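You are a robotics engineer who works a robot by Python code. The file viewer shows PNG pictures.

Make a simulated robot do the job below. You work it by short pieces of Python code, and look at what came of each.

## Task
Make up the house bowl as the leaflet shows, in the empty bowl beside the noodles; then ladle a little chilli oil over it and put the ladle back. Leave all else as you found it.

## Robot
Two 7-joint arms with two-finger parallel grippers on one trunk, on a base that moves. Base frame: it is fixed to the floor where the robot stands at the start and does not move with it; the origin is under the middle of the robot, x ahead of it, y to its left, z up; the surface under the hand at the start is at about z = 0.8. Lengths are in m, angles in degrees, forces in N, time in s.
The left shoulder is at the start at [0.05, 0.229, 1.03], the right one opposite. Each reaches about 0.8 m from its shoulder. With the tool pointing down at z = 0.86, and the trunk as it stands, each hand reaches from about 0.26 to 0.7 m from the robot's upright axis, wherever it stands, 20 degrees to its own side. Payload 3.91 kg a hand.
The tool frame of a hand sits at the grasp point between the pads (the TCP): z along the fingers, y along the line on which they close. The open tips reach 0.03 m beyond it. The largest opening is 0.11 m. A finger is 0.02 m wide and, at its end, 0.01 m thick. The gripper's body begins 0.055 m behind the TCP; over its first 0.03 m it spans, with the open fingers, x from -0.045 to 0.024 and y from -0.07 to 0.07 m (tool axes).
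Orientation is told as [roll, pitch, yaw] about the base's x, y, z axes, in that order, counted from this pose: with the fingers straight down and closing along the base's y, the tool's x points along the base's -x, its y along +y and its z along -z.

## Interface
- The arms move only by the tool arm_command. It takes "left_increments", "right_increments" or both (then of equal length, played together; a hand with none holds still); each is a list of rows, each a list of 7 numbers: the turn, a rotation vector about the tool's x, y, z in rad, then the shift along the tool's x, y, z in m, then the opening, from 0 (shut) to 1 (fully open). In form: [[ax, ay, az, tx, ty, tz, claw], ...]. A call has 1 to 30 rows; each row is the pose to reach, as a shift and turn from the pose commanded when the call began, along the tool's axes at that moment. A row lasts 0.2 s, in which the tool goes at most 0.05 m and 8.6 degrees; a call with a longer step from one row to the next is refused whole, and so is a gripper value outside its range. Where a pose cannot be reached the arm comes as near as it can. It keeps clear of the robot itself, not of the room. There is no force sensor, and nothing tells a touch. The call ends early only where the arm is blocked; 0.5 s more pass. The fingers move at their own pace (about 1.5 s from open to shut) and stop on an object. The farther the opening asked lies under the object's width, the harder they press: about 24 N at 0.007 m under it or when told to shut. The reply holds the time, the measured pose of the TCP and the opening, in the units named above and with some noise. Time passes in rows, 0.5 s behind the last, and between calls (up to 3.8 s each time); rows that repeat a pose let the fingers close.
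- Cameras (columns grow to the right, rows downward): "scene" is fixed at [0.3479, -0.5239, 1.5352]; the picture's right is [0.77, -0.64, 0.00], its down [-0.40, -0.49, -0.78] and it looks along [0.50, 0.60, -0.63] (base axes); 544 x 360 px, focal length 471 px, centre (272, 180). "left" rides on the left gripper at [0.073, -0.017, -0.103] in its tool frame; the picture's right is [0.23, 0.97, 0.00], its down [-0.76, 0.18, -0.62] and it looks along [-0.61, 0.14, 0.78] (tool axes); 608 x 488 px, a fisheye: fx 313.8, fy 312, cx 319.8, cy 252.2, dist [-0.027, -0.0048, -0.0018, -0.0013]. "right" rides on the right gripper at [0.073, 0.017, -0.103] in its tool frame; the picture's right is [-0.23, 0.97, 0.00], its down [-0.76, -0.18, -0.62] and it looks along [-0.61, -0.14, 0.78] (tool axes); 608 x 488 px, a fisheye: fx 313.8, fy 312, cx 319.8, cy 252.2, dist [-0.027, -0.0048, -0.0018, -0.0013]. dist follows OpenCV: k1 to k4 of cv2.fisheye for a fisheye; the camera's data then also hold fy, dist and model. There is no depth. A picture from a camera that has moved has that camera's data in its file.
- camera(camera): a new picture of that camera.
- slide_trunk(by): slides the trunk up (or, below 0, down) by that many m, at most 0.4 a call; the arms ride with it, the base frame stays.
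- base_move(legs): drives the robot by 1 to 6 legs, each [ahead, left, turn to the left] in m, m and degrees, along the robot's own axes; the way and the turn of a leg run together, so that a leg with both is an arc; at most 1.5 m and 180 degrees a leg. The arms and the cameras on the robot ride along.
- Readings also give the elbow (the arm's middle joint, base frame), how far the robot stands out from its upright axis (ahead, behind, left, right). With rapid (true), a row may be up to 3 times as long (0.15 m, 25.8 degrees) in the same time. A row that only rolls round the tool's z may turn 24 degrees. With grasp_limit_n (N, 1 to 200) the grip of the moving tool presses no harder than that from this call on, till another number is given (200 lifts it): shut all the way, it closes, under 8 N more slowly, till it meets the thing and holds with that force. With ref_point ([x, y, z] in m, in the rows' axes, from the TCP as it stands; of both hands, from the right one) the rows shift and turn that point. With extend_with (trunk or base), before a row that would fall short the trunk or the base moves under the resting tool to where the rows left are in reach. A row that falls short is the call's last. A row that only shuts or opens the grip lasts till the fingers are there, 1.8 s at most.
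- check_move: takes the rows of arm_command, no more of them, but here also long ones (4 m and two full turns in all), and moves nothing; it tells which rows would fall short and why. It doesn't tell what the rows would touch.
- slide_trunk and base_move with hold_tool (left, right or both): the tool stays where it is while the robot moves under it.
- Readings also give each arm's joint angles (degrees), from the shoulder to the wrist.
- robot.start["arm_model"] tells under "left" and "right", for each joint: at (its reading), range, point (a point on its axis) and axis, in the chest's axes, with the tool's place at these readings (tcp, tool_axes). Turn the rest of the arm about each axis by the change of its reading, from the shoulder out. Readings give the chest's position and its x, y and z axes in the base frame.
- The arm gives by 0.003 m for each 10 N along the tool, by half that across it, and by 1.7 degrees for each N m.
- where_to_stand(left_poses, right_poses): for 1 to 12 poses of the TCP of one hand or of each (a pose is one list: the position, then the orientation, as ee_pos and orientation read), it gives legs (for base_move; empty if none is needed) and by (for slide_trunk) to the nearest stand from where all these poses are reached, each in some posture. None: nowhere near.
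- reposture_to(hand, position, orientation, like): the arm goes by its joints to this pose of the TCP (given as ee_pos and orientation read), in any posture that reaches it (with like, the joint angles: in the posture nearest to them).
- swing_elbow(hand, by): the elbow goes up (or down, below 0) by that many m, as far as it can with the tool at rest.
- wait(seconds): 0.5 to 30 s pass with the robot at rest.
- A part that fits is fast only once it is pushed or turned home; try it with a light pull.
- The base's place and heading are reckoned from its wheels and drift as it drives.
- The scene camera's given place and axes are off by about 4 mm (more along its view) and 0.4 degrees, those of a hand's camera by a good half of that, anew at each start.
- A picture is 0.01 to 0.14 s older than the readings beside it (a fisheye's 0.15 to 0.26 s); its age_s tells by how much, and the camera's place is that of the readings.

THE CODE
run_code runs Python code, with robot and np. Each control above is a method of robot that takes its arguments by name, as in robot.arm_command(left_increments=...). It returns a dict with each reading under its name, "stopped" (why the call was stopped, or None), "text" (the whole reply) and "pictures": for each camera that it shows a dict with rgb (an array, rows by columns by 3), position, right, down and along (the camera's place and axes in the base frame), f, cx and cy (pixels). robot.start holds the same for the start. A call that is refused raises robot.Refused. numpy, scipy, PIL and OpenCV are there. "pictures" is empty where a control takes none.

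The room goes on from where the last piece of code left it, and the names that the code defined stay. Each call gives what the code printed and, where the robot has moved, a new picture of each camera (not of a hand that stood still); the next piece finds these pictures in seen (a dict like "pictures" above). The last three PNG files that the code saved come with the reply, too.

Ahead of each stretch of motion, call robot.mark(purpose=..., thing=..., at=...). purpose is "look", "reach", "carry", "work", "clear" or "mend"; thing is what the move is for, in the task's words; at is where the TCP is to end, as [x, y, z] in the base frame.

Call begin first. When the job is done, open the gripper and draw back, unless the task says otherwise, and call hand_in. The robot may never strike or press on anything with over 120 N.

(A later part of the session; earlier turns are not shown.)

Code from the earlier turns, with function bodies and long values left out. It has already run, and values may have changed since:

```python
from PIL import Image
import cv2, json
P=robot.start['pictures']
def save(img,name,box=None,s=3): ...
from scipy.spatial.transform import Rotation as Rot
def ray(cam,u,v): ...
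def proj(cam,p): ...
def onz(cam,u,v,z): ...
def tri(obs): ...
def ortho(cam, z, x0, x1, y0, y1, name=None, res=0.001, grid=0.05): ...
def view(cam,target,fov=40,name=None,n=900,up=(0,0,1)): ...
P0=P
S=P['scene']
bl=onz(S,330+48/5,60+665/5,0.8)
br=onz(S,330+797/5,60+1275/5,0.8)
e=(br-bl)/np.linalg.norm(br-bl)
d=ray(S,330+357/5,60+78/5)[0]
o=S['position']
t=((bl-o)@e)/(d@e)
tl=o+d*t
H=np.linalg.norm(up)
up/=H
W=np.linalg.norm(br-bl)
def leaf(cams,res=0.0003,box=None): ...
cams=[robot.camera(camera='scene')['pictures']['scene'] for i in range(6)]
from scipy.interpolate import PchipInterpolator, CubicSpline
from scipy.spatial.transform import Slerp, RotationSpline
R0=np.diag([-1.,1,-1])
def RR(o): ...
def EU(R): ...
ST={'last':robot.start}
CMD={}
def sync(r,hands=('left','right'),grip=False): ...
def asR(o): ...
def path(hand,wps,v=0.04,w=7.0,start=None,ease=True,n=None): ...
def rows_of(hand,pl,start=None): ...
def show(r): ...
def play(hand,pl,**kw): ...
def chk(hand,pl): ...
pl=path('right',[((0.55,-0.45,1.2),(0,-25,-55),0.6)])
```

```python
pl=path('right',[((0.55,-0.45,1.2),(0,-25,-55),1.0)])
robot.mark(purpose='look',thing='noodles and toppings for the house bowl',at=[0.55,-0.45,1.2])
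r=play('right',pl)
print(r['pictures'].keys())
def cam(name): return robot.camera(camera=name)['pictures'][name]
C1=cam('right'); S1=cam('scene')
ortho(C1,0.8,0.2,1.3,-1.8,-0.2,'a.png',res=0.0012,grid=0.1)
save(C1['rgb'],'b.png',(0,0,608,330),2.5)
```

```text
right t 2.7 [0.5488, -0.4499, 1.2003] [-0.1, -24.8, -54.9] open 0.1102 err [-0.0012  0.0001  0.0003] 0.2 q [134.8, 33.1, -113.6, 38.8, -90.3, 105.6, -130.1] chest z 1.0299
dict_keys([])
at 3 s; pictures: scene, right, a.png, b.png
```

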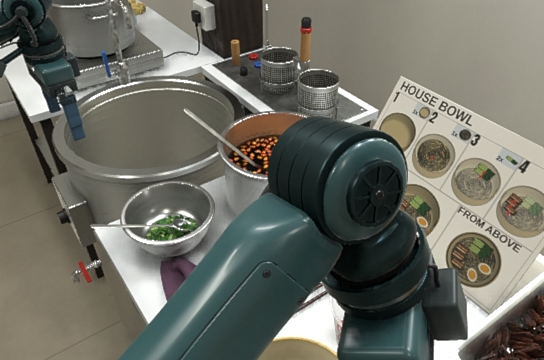

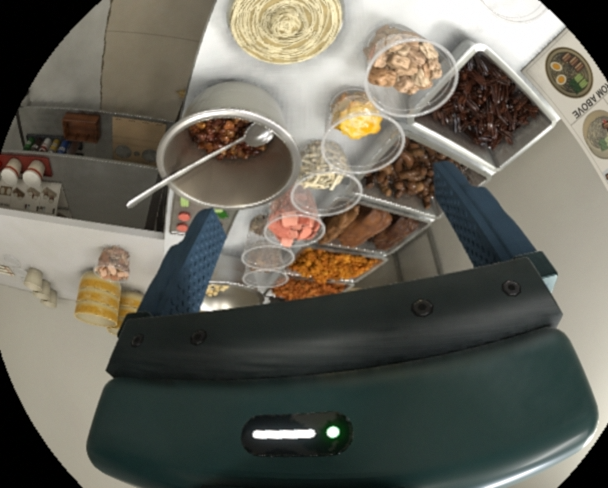

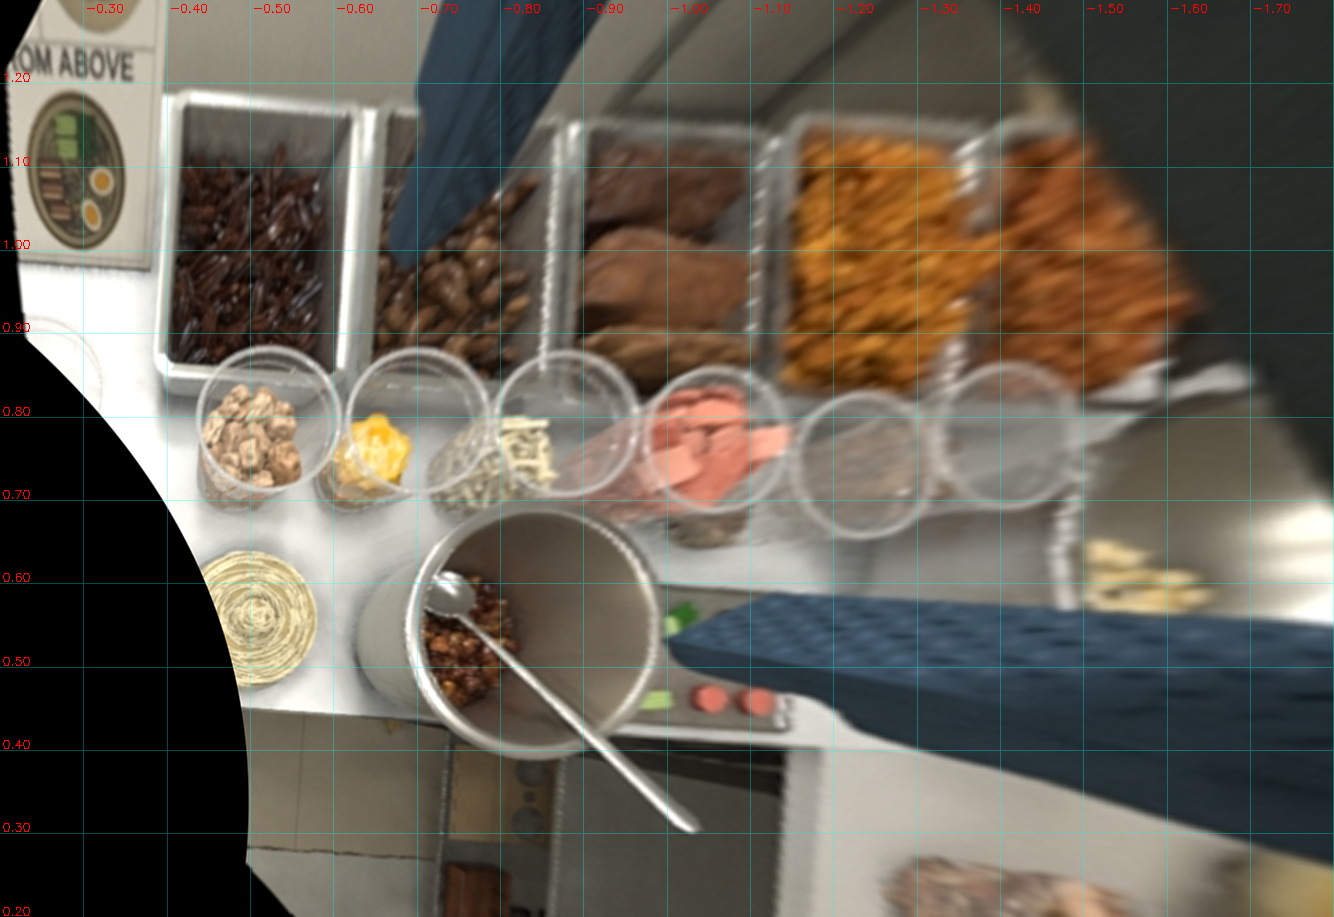

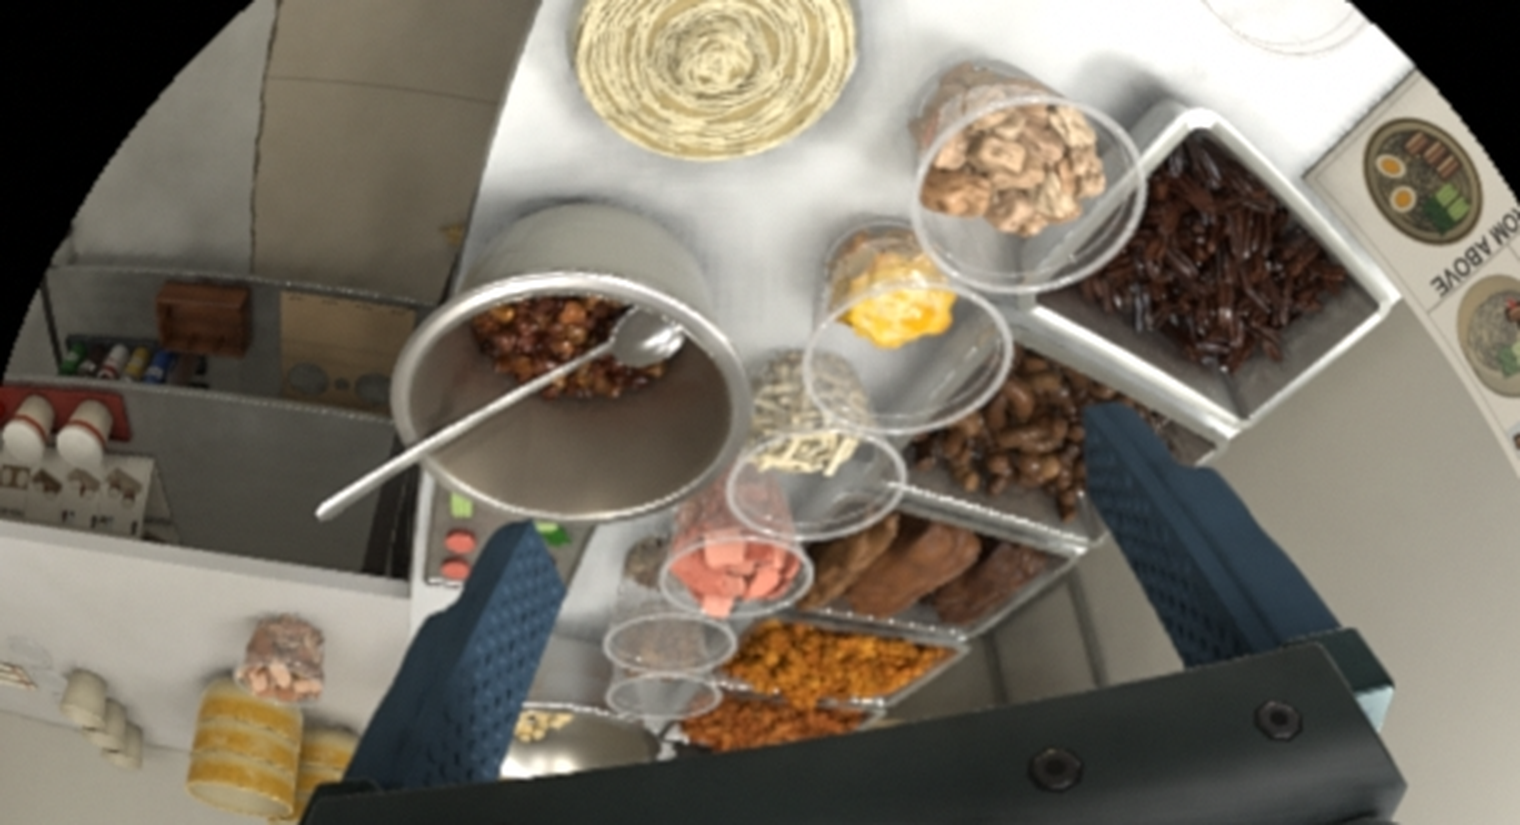

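```python
Pr=P0['right']
V1=view(Pr,(0.55,-0.40,0.84),50,'a.png',1000)
V2=view(C1,(0.55,-0.49,0.83),26,'b.png',1000,up=(1,0,0))
V3=view(Pr,(0.55,-0.49,0.83),20,'c.png',1000)
```

```text
at 3 s; pictures: a.png, b.png, c.png
```

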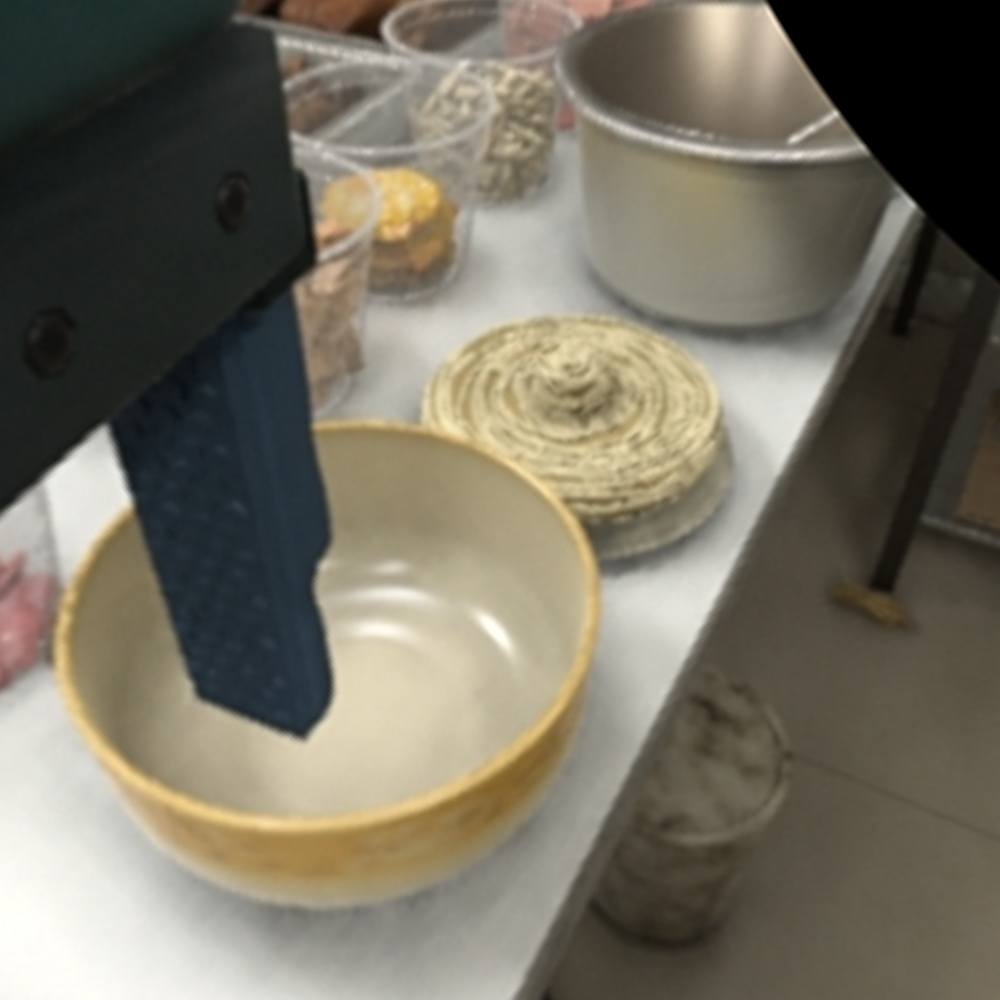

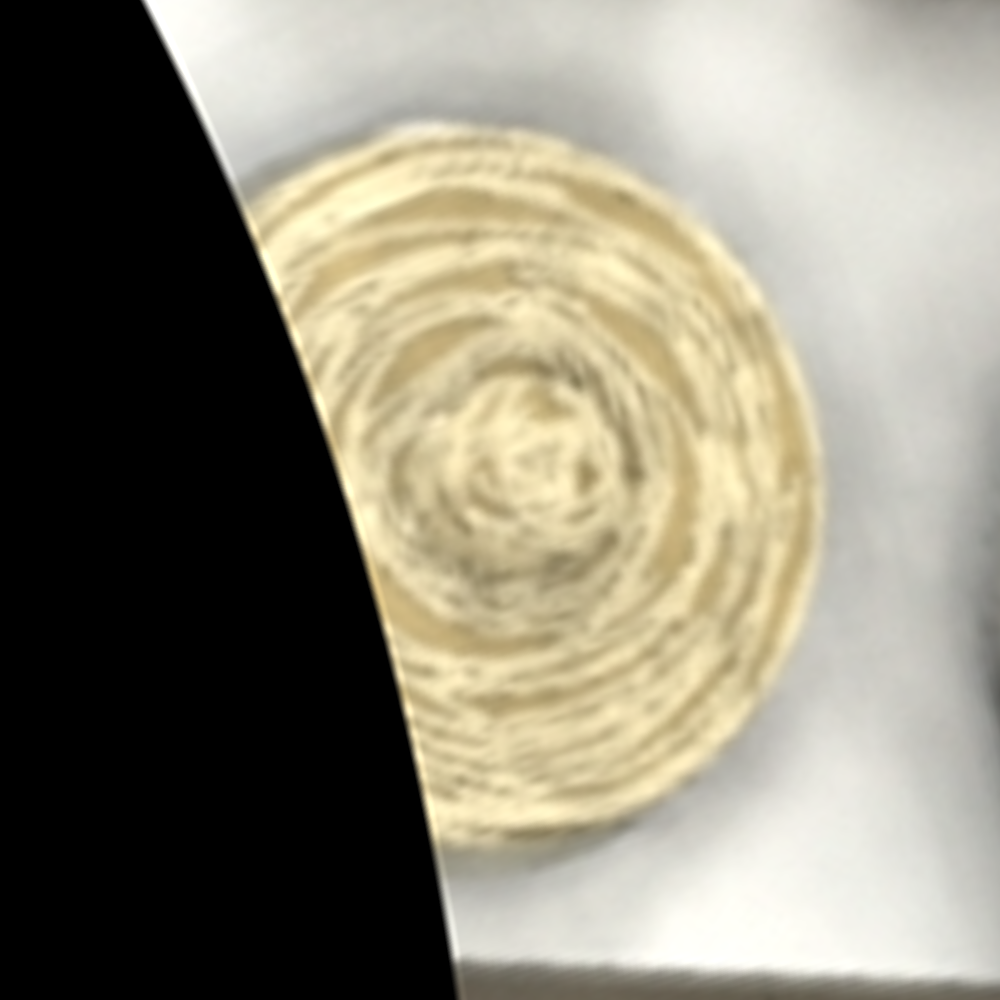

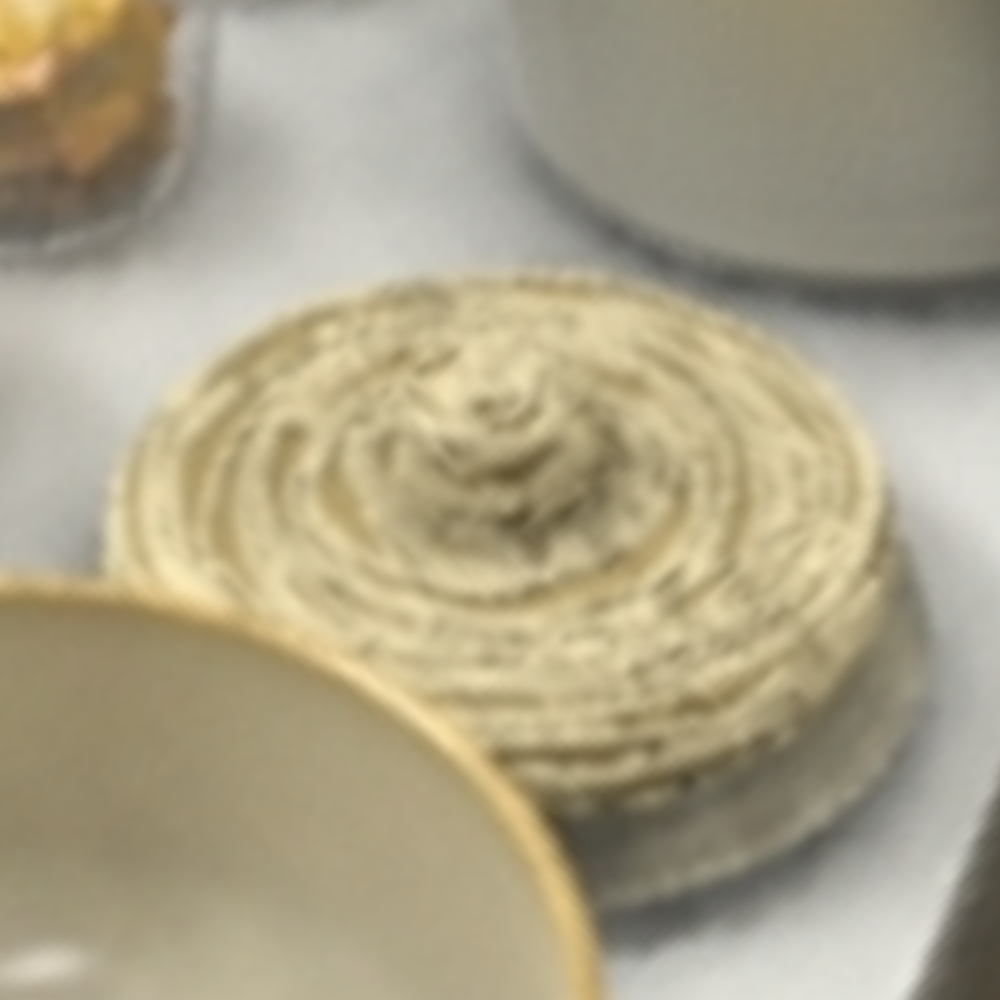

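```python
from scipy.optimize import least_squares
def fitcirc(obs,x0,fixz=None):
    def res(x):
        z=x[2] if fixz is None else fixz
        out=[]
        for c,pts in obs:
            pts=np.array(pts,float); q=np.atleast_2d(onz(c,pts[:,0],pts[:,1],z))
            out+=list(np.hypot(q[:,0]-x[0],q[:,1]-x[1])-x[3])
        return np.array(out)
    s=least_squares(res,x0)
    x=s.x.copy()
    if fixz is not None: x[2]=fixz
    return np.round(x,4),round(float(np.sqrt(np.mean(s.fun**2))),4)
print('knob top',tri([(V2,535,462),(V3,490,390)]))
print('nest',fitcirc([(V2,[(250,205),(440,125),(600,157),(740,265),(810,410),(823,520),(780,675),(680,785),(520,845)]),(V3,[(105,530),(150,425),(280,318),(420,278),(600,275),(760,335),(870,445),(890,520)])],[.55,-.49,.83,.07]))
rimV1=[(62,650),(75,590),(125,520),(330,427),(400,428),(480,452),(550,500),(590,570),(592,640),(560,705),(490,770),(400,812),(290,828),(190,810),(110,760),(72,700)]
save(S['rgb'],'a.png',(220,310,370,360),8)
save(S1['rgb'],'b.png',(220,310,370,360),8)
V4=view(P0['left'],(0.57,-0.30,0.86),25,'c.png',800)
print('saucer',[onz(V3,u,v,0.81) for u,v in [(930,640),(900,750),(780,855),(620,900)]])
```

```text
knob top (array([ 0.55341643, -0.48944881,  0.855815  ]), array([7.7, 8.2]))
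nest (array([ 0.5516, -0.4885,  0.8332,  0.0752]), 0.002)
saucer [array([ 0.46582931, -0.49965803,  0.81      ]), array([ 0.4645265 , -0.46749072,  0.81      ]), array([ 0.47863177, -0.43412109,  0.81      ]), array([ 0.50213654, -0.41453399,  0.81      ])]
at 3 s; pictures: a.png, b.png, c.png
```

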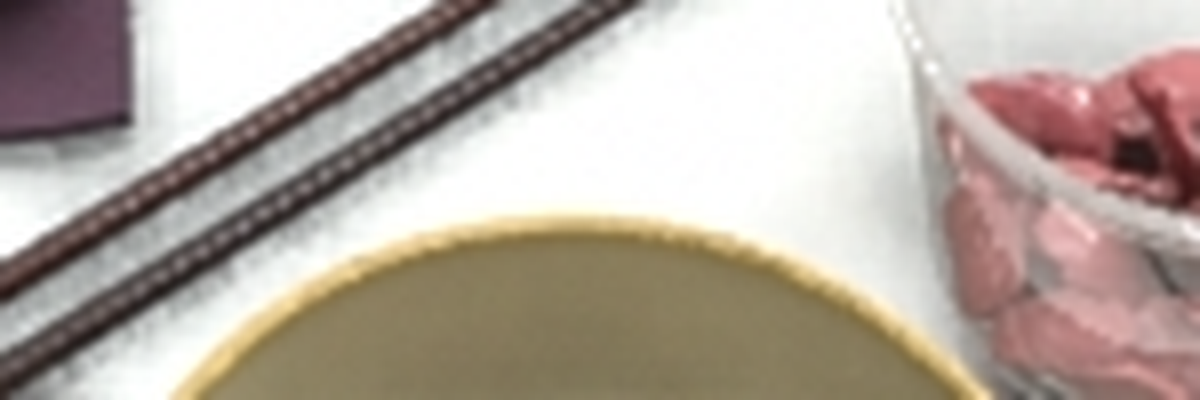

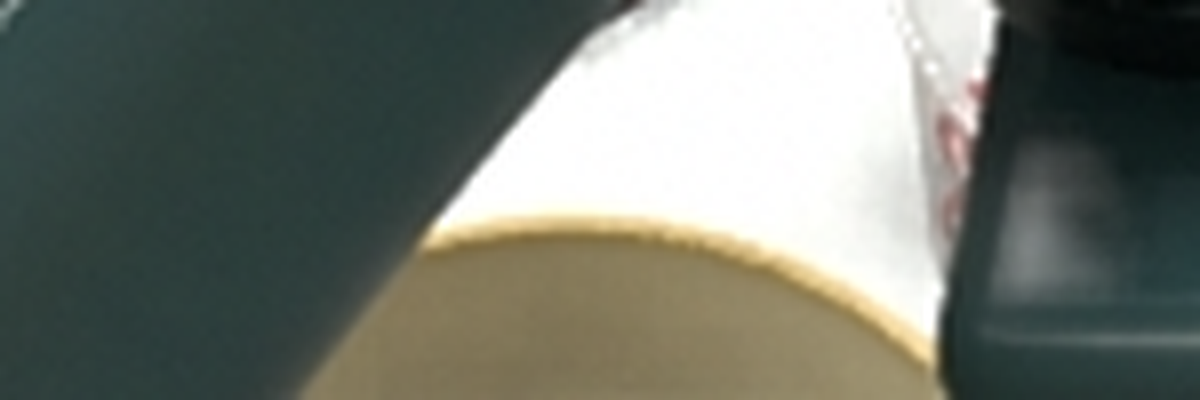

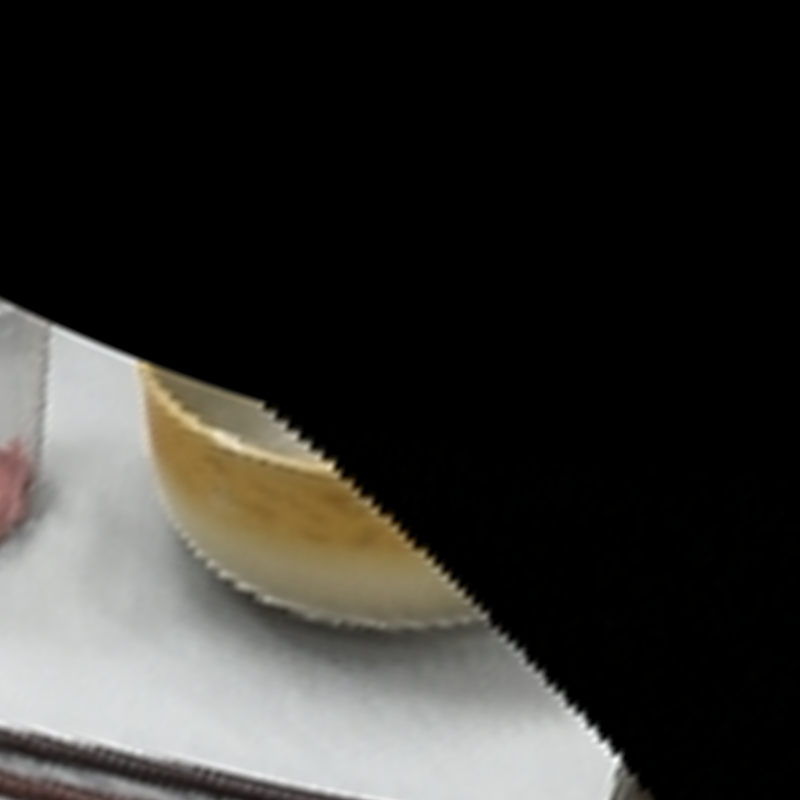

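```python
rimS=[(220+u/8-0.44,310+v/8-0.44) for u,v in [(185,395),(260,322),(380,260),(480,232),(590,224),(700,240),(820,285),(900,330),(975,395)]]
rimV4=[(146,372),(175,408),(225,440),(280,460),(330,468)]
print('bowl',fitcirc([(V1,rimV1),(S,rimS),(V4,rimV4)],[.57,-.29,.88,.09]))
print('bowl',fitcirc([(V1,rimV1),(S,rimS)],[.57,-.29,.88,.09]))
print('bowl',fitcirc([(V1,rimV1),(V4,rimV4)],[.57,-.29,.88,.09]))
# sauce pot rim and spoon
V5=view(C1,(0.5,-0.78,0.9),45,'a.png',1000,up=(1,0,0))
V6=view(Pr,(0.53,-0.72,0.88),30,'b.png',1000)
```

```text
bowl (array([ 0.5675, -0.2917,  0.8867,  0.0913]), 0.004)
bowl (array([ 0.5724, -0.2955,  0.8767,  0.0954]), 0.0024)
bowl (array([ 0.5624, -0.2848,  0.892 ,  0.0894]), 0.0017)
at 3 s; pictures: a.png, b.png
```

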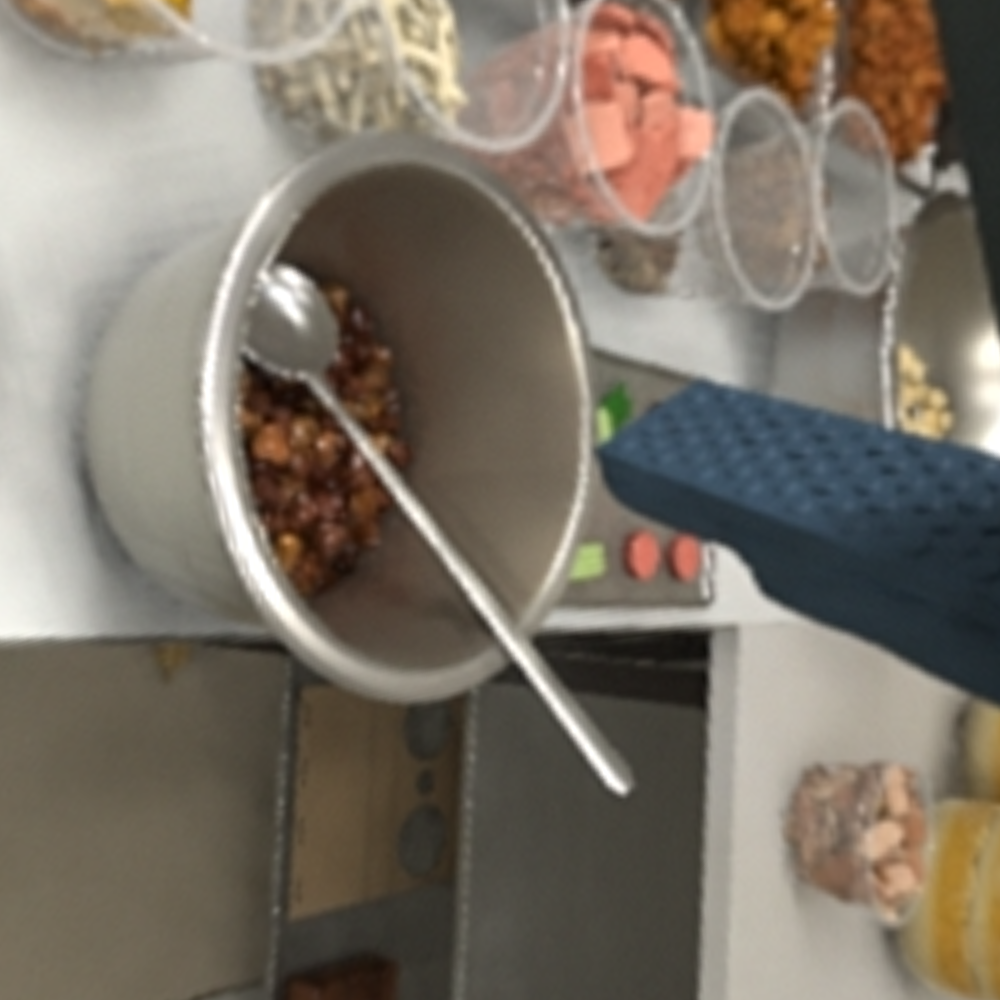

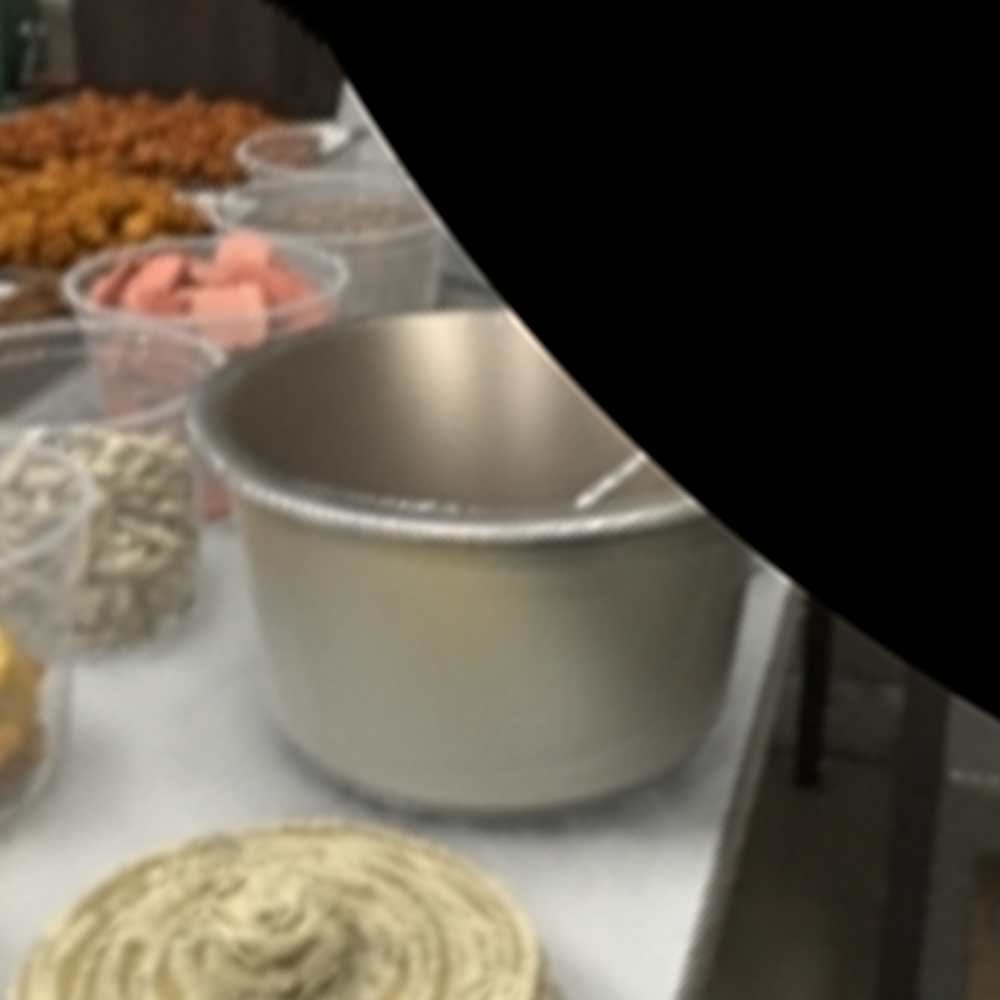

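```python
def camrel(c,r,hand):
    p=np.array(r[hand+'_ee_pos']); R=RR(r[hand+'_orientation'])
    return dict(position=R.T@(c['position']-p),right=R.T@c['right'],down=R.T@c['down'],along=R.T@c['along'])
CR={'right':camrel(P0['right'],robot.start,'right'),'left':camrel(P0['left'],robot.start,'left')}
print(CR)
def camAt(hand,p,o):
    R=asR(o); c=dict(P0[hand]); 
    c['position']=np.array(p)+R@CR[hand]['position']
    for k in ('right','down','along'): c[k]=R@CR[hand][k]
    return c
def circ(c,r,n=24): 
    a=np.linspace(0,2*np.pi,n,endpoint=False); return np.stack([c[0]+r*np.cos(a),c[1]+r*np.sin(a),np.full(n,c[2])],1)
def draw(c,sets,name,s=2,box=None):
    im=cv2.resize(np.ascontiguousarray(c['rgb']).astype(np.uint8),None,fx=s,fy=s,interpolation=cv2.INTER_CUBIC)
    cols=[(255,0,0),(0,255,0),(0,128,255),(255,0,255),(255,255,0),(0,255,255)]
    for i,pts in enumerate(sets):
        for u,v in np.atleast_2d(proj(c,pts)):
            if abs(u)<3000 and abs(v)<3000: cv2.circle(im,(int(round((u+.5)*s-.5)),int(round((v+.5)*s-.5))),2,cols[i%6],-1)
    if box: im=im[int(box[1]*s):int(box[3]*s),int(box[0]*s):int(box[2]*s)]
    Image.fromarray(im).save(name)
for i,(p,o) in enumerate([((0.552,-0.47,1.0),(0,0,-5)),((0.552,-0.48,0.98),(0,0,-20))]):
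    pl=path('right',[(p,o,0.6),((0.552,-0.489,0.868),o,0.6)]); chk('right',pl)
    draw(camAt('right',p,o),[circ((.5675,-.29,.887),.091),circ((.552,-.489,.833),.075),circ((.552,-.489,.856),.015)],'ab'[i]+'.png',1)
```

```text
{'right': {'position': array([ 0.07356969,  0.01742843, -0.1028    ]), 'right': array([-2.27699780e-01,  9.73704072e-01, -1.00000000e-04]), 'down': array([-0.76089044, -0.17802827, -0.6241    ]), 'along': array([-0.60765316, -0.14196077,  0.7814    ])}, 'left': {'position': array([ 0.0742, -0.0165, -0.1016]), 'right': array([0.2283, 0.9736, 0.0021]), 'down': array([-0.761 ,  0.1798, -0.6234]), 'along': array([-0.6072,  0.1407,  0.7819])}}
right hand would fall short: row 9, 10, 11, 12, 13 (row 9: joint 7 at its end (1 is at the shoulder); short by 0.018 m and 4.0 degrees; another posture of the arm reaches the last pose; with extend_with the robot looks for a place from which the rows are in reach)
every row is in reach
at 3 s; pictures: scene, a.png, b.png
```

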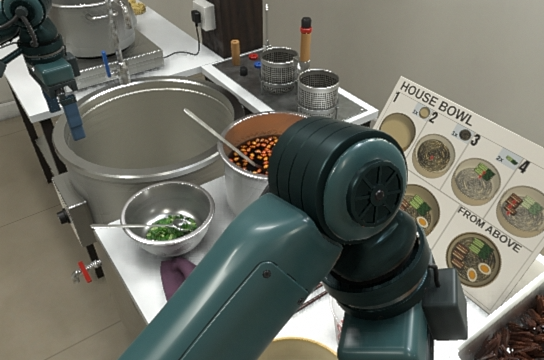

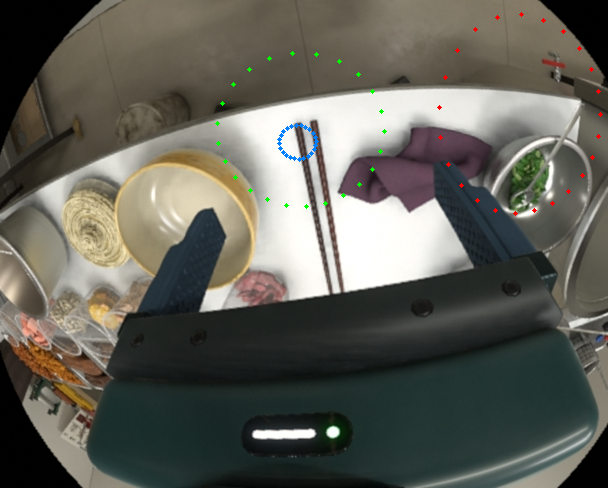

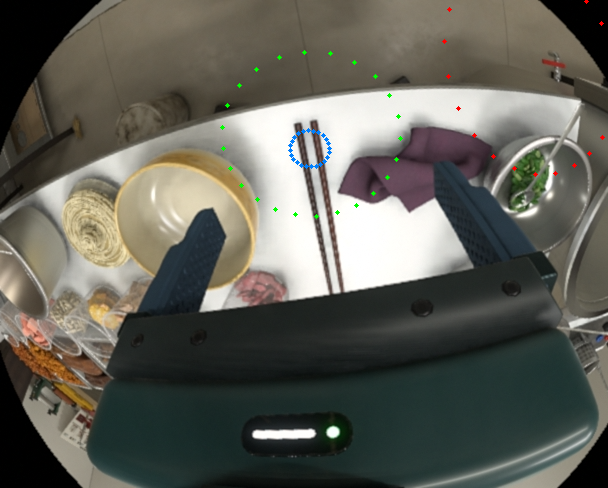

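```python
pl=path('right',[((0.54,-0.475,0.985),(0,0,-20),0.6)])
robot.mark(purpose='reach',thing='noodles',at=[0.552,-0.489,0.868])
r=play('right',pl)
C2=cam('right')
draw(C2,[circ((.5675,-.29,.887),.091,48),circ((.552,-.489,.833),.075),circ((.553,-.489,.856),.015)],'a.png',2.5,(0,0,608,330))
V7=view(C2,(0.552,-0.489,0.84),40,'b.png',1000)
V8=view(C2,(0.567,-0.30,0.88),55,'c.png',1000)
```

```text
right t 5.1 [0.5387, -0.4751, 0.9846] [0.4, 0.1, -20.1] open 0.0658 err [-0.0013 -0.0001 -0.0004] 0.4 q [116.6, 50.1, -111.2, 51.7, -76.4, 100.1, -160.2] chest z 1.0283
at 5 s; pictures: scene, right, a.png, b.png, c.png
```

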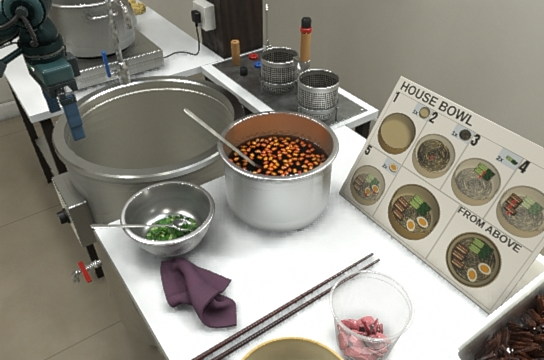

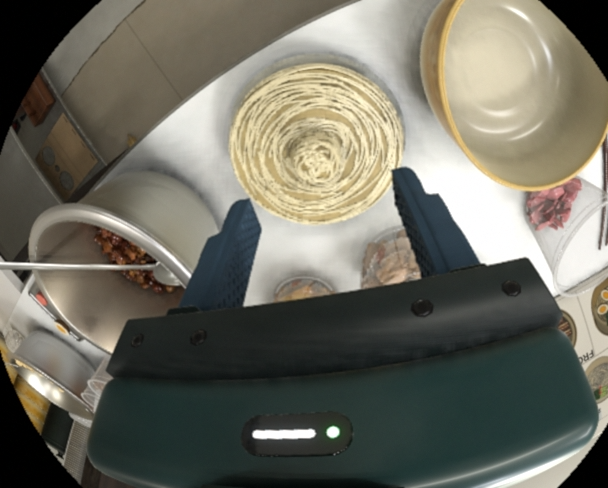

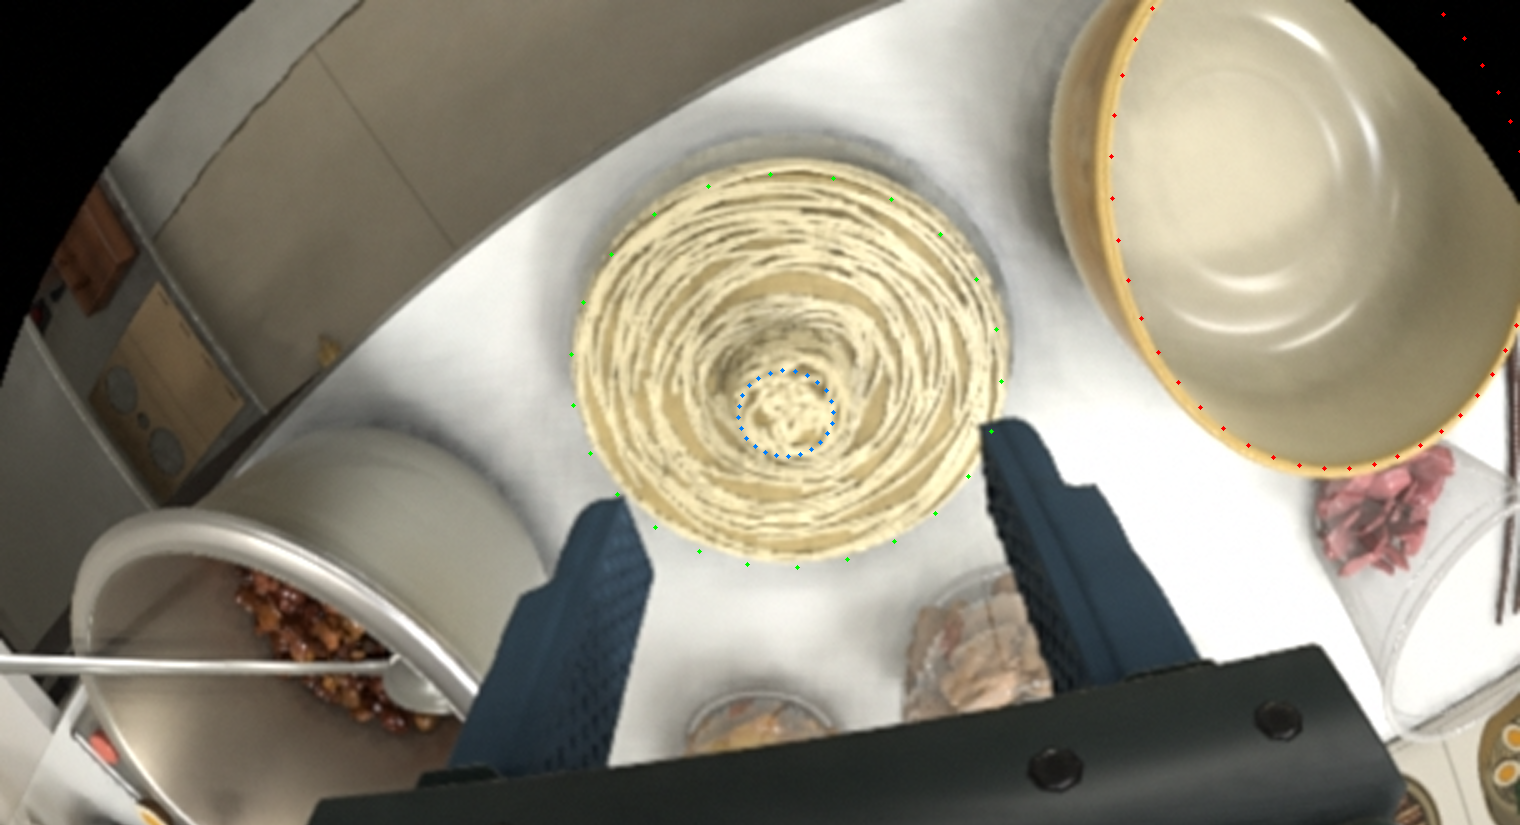

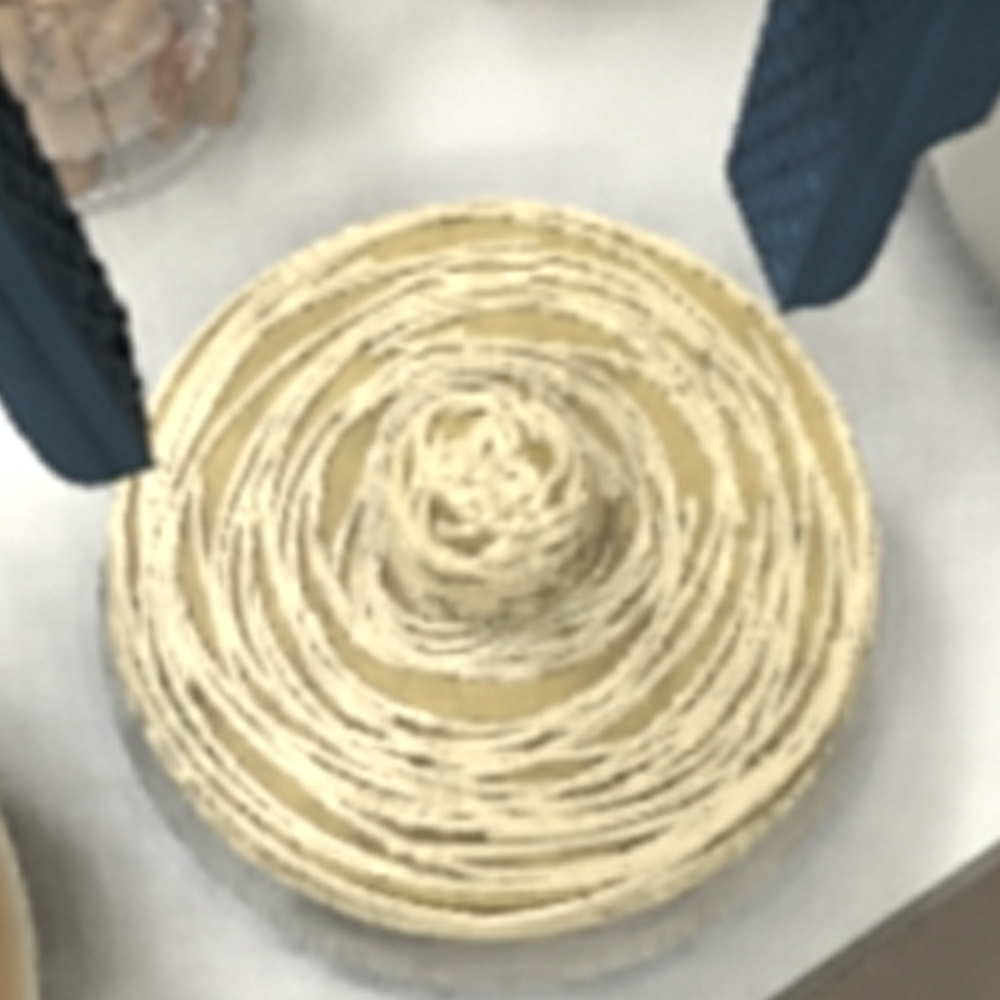

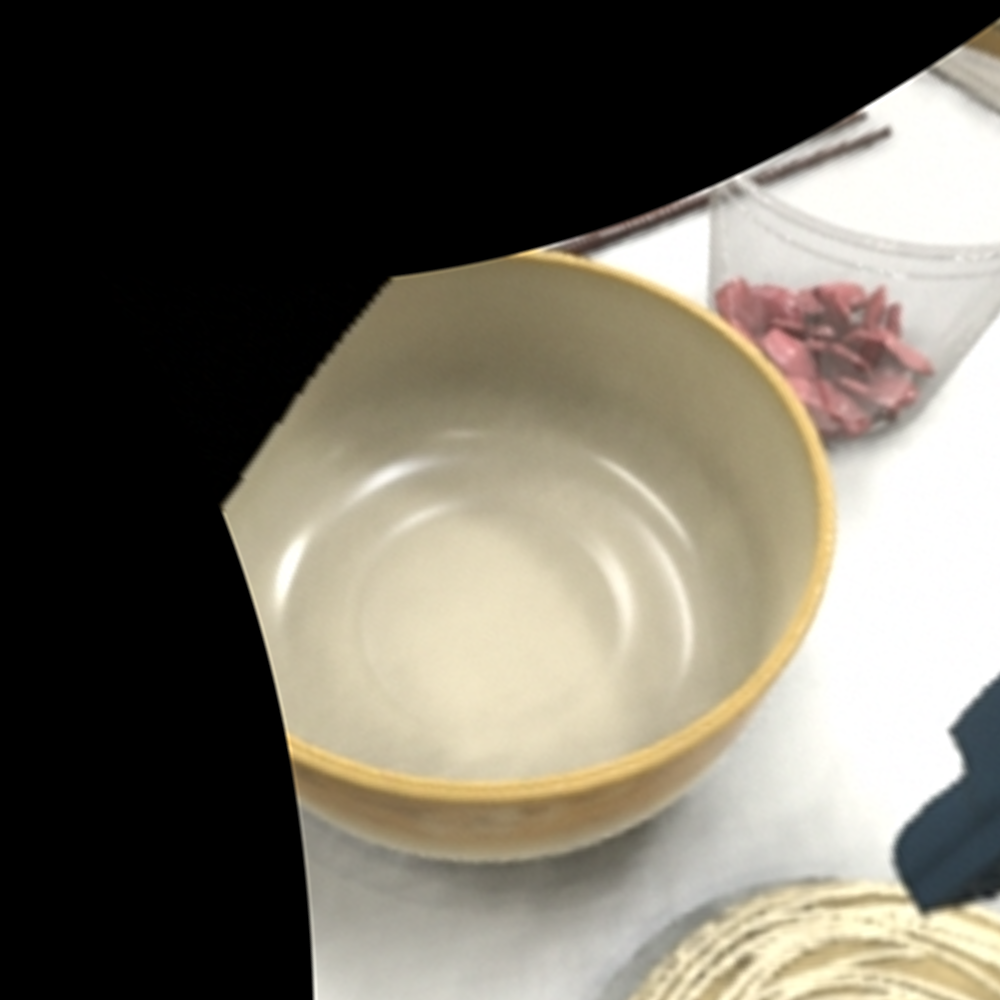

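```python
rimV8=[(300,752),(400,783),(500,793),(600,780),(700,732),(780,655),(820,570),(825,500),(803,420),(740,340),(650,283),(560,257)]
print('bowl',fitcirc([(V1,rimV1),(V8,rimV8)],[.57,-.29,.88,.09]))
print('knob top',tri([(V2,535,462),(V3,490,390),(V7,490,465)]))
nV2=[(250,205),(440,125),(600,157),(740,265),(810,410),(823,520),(780,675),(680,785),(520,845)]
nV3=[(105,530),(150,425),(280,318),(420,278),(600,275),(760,335),(870,445),(890,520)]
nV7=[(108,560),(150,415),(250,290),(380,220),(500,200),(640,222),(760,295),(850,420),(880,550)]
print('nest',fitcirc([(V2,nV2),(V3,nV3),(V7,nV7)],[.55,-.49,.83,.07]))
print('nest lower edge',[fitcirc([(V7,[(112,620),(170,780),(300,890),(490,940),(680,880),(810,750),(870,620)])],[.55,-.49,.83,.07],z) for z in (0.81,0.82,0.83)])
print('bowl floor',[fitcirc([(V8,[(355,620),(380,560),(490,505),(590,535),(632,610),(385,700)])],[.57,-.29,.81,.04],z) for z in (0.80,0.805,0.81,0.815)])
def tips(r,hand):
    p=np.array(r[hand+'_ee_pos']); R=RR(r[hand+'_orientation']); w=r[hand+'_opening']/2
    return np.array([p+R@[x,y,0.03] for x in (-0.01,0.01) for y in (-w,w)])
draw(C2,[tips(r,'right')],'a.png',5,(200,140,460,280))
draw(Pr,[tips(robot.start,'right')],'b.png',4,(170,140,500,280))
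```

```text
bowl (array([ 0.567 , -0.2902,  0.8847,  0.0923]), 0.0013)
knob top (array([ 0.55322757, -0.48838355,  0.85679981]), array([7.6, 9.2, 3.5]))
nest (array([ 0.5509, -0.4877,  0.8339,  0.0748]), 0.0019)
nest lower edge [(array([ 0.5558, -0.4882,  0.81  ,  0.081 ]), 0.0009), (array([ 0.5529, -0.4863,  0.82  ,  0.078 ]), 0.0008), (array([ 0.55  , -0.4843,  0.83  ,  0.0751]), 0.0008)]
bowl floor [(array([ 0.5724, -0.2891,  0.8   ,  0.0482]), 0.0004), (array([ 0.5707, -0.2916,  0.805 ,  0.0474]), 0.0004), (array([ 0.569 , -0.2942,  0.81  ,  0.0465]), 0.0004), (array([ 0.5674, -0.2967,  0.815 ,  0.0457]), 0.0004)]
at 5 s; pictures: a.png, b.png
```

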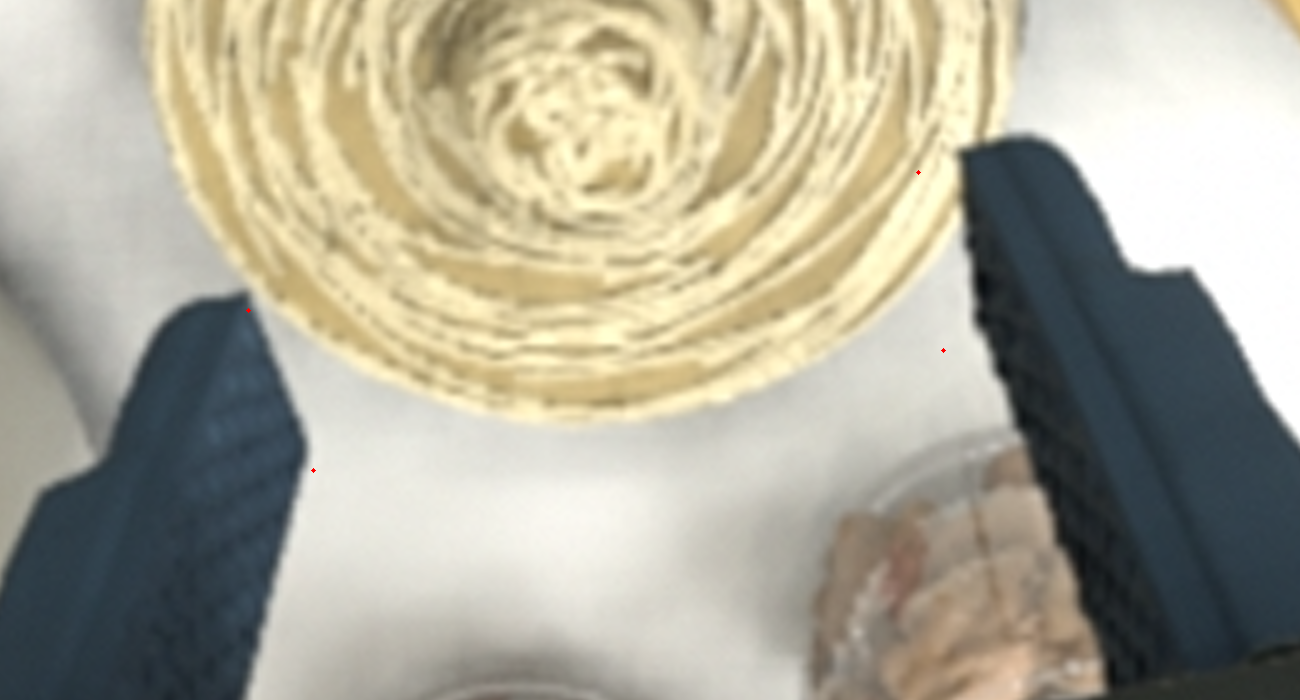

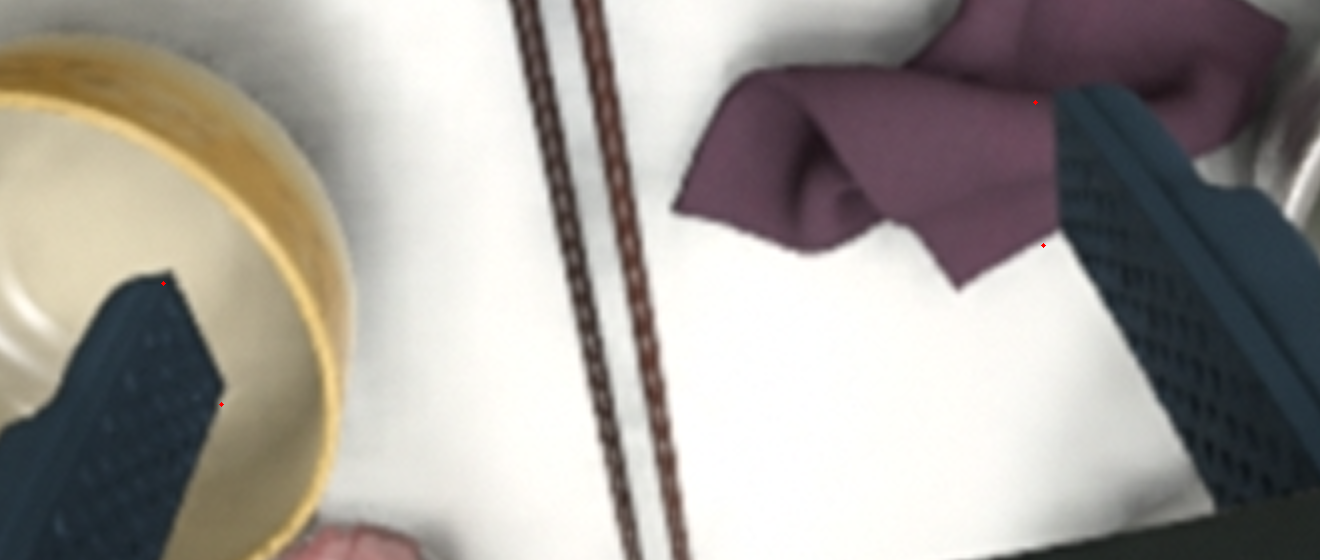

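```python
obsT=[(r,C2,[(261.0,229.6),(395.2,204.6),(249.0,198.2),(391.8,169.8)]),(robot.start,Pr,[(226.1,235.9),(434.6,197.1),(212.6,207.1),(433.4,162.1)])]
def resT(x):
    out=[]
    for i,(rr,c,px) in enumerate(obsT):
        p=np.array(rr['right_ee_pos']); R=RR(rr['right_orientation']); w=rr['right_opening']/2+x[2+i]
        pts=np.array([p+R@[a,y,0.03] for a in (-0.01,0.01) for y in (-w,w)])
        c2=dict(c); c2['position']=c['position']+R@[x[0],x[1],0]
        out+=list((proj(c2,pts)-px).ravel())
    return out
s=least_squares(resT,np.zeros(4),x_scale=0.001); print(s.x,np.round(s.fun,1))
DC={'right':np.array([s.x[0],s.x[1],0]),'left':np.zeros(3)}
def fixcam(c,hand):
    c=dict(c)
    Rc=np.stack([c['right'],c['down'],c['along']],1); Rt=np.stack([CR[hand][k] for k in ('right','down','along')],1)
    R=Rc@Rt.T
    c['position']=c['position']+R@DC[hand]
    return c
def cam(name):
    c=robot.camera(camera=name)['pictures'][name]
    return c if name=='scene' else fixcam(c,name)
def sh(V,c):
    V=dict(V); V['position']=fixcam(c,'right')['position']; return V
V1c,V2c,V3c,V7c,V8c=sh(V1,Pr),sh(V2,C1),sh(V3,Pr),sh(V7,C2),sh(V8,C2)
print('bowl',fitcirc([(V1c,rimV1),(V8c,rimV8)],[.57,-.29,.88,.09]))
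print('knob top',tri([(V2c,535,462),(V3c,490,390),(V7c,490,465)]))
print('nest',fitcirc([(V2c,nV2),(V3c,nV3),(V7c,nV7)],[.55,-.49,.83,.07]))
```

```text
[-0.00184593 -0.00221409  0.00185896  0.00026209] [ 0.6  1.1  0.5  0.6 -0.4  0.  -0.5 -0.8  0.6  1.3  0.3 -0.1 -0.4 -0.6
 -0.4 -1.1]
bowl (array([ 0.5688, -0.2928,  0.8841,  0.0924]), 0.0011)
knob top (array([ 0.55389451, -0.49095893,  0.85687507]), array([2.7, 2.8, 3.7]))
nest (array([ 0.5515, -0.4903,  0.8338,  0.0749]), 0.0013)
at 5 s; pictures: none, as the robot has not moved
```

```python
o=(0,0,-20)
pl=path('right',[((0.5535,-0.4905,0.915),o,0.6),((0.5535,-0.4905,0.869),o,0.6,0.025)])
pl+=[(pl[-1][0],pl[-1][1],0.0)]
robot.mark(purpose='reach',thing='noodles',at=[0.5535,-0.4905,0.869])
r=play('right',pl,grasp_limit_n=15)
C3=cam('right'); save(C3['rgb'],'a.png',(100,40,540,330),3)
```

```text
right t 8.0 [0.5517, -0.4894, 0.8714] [-0.1, -0.1, -20.1] open 0.0401 err [-0.0018  0.0011  0.0024] 0.2 q [104.0, 51.3, -112.6, 51.5, -76.0, 86.5, -161.9] chest z 1.031
at 8 s; pictures: scene, right, a.png
```

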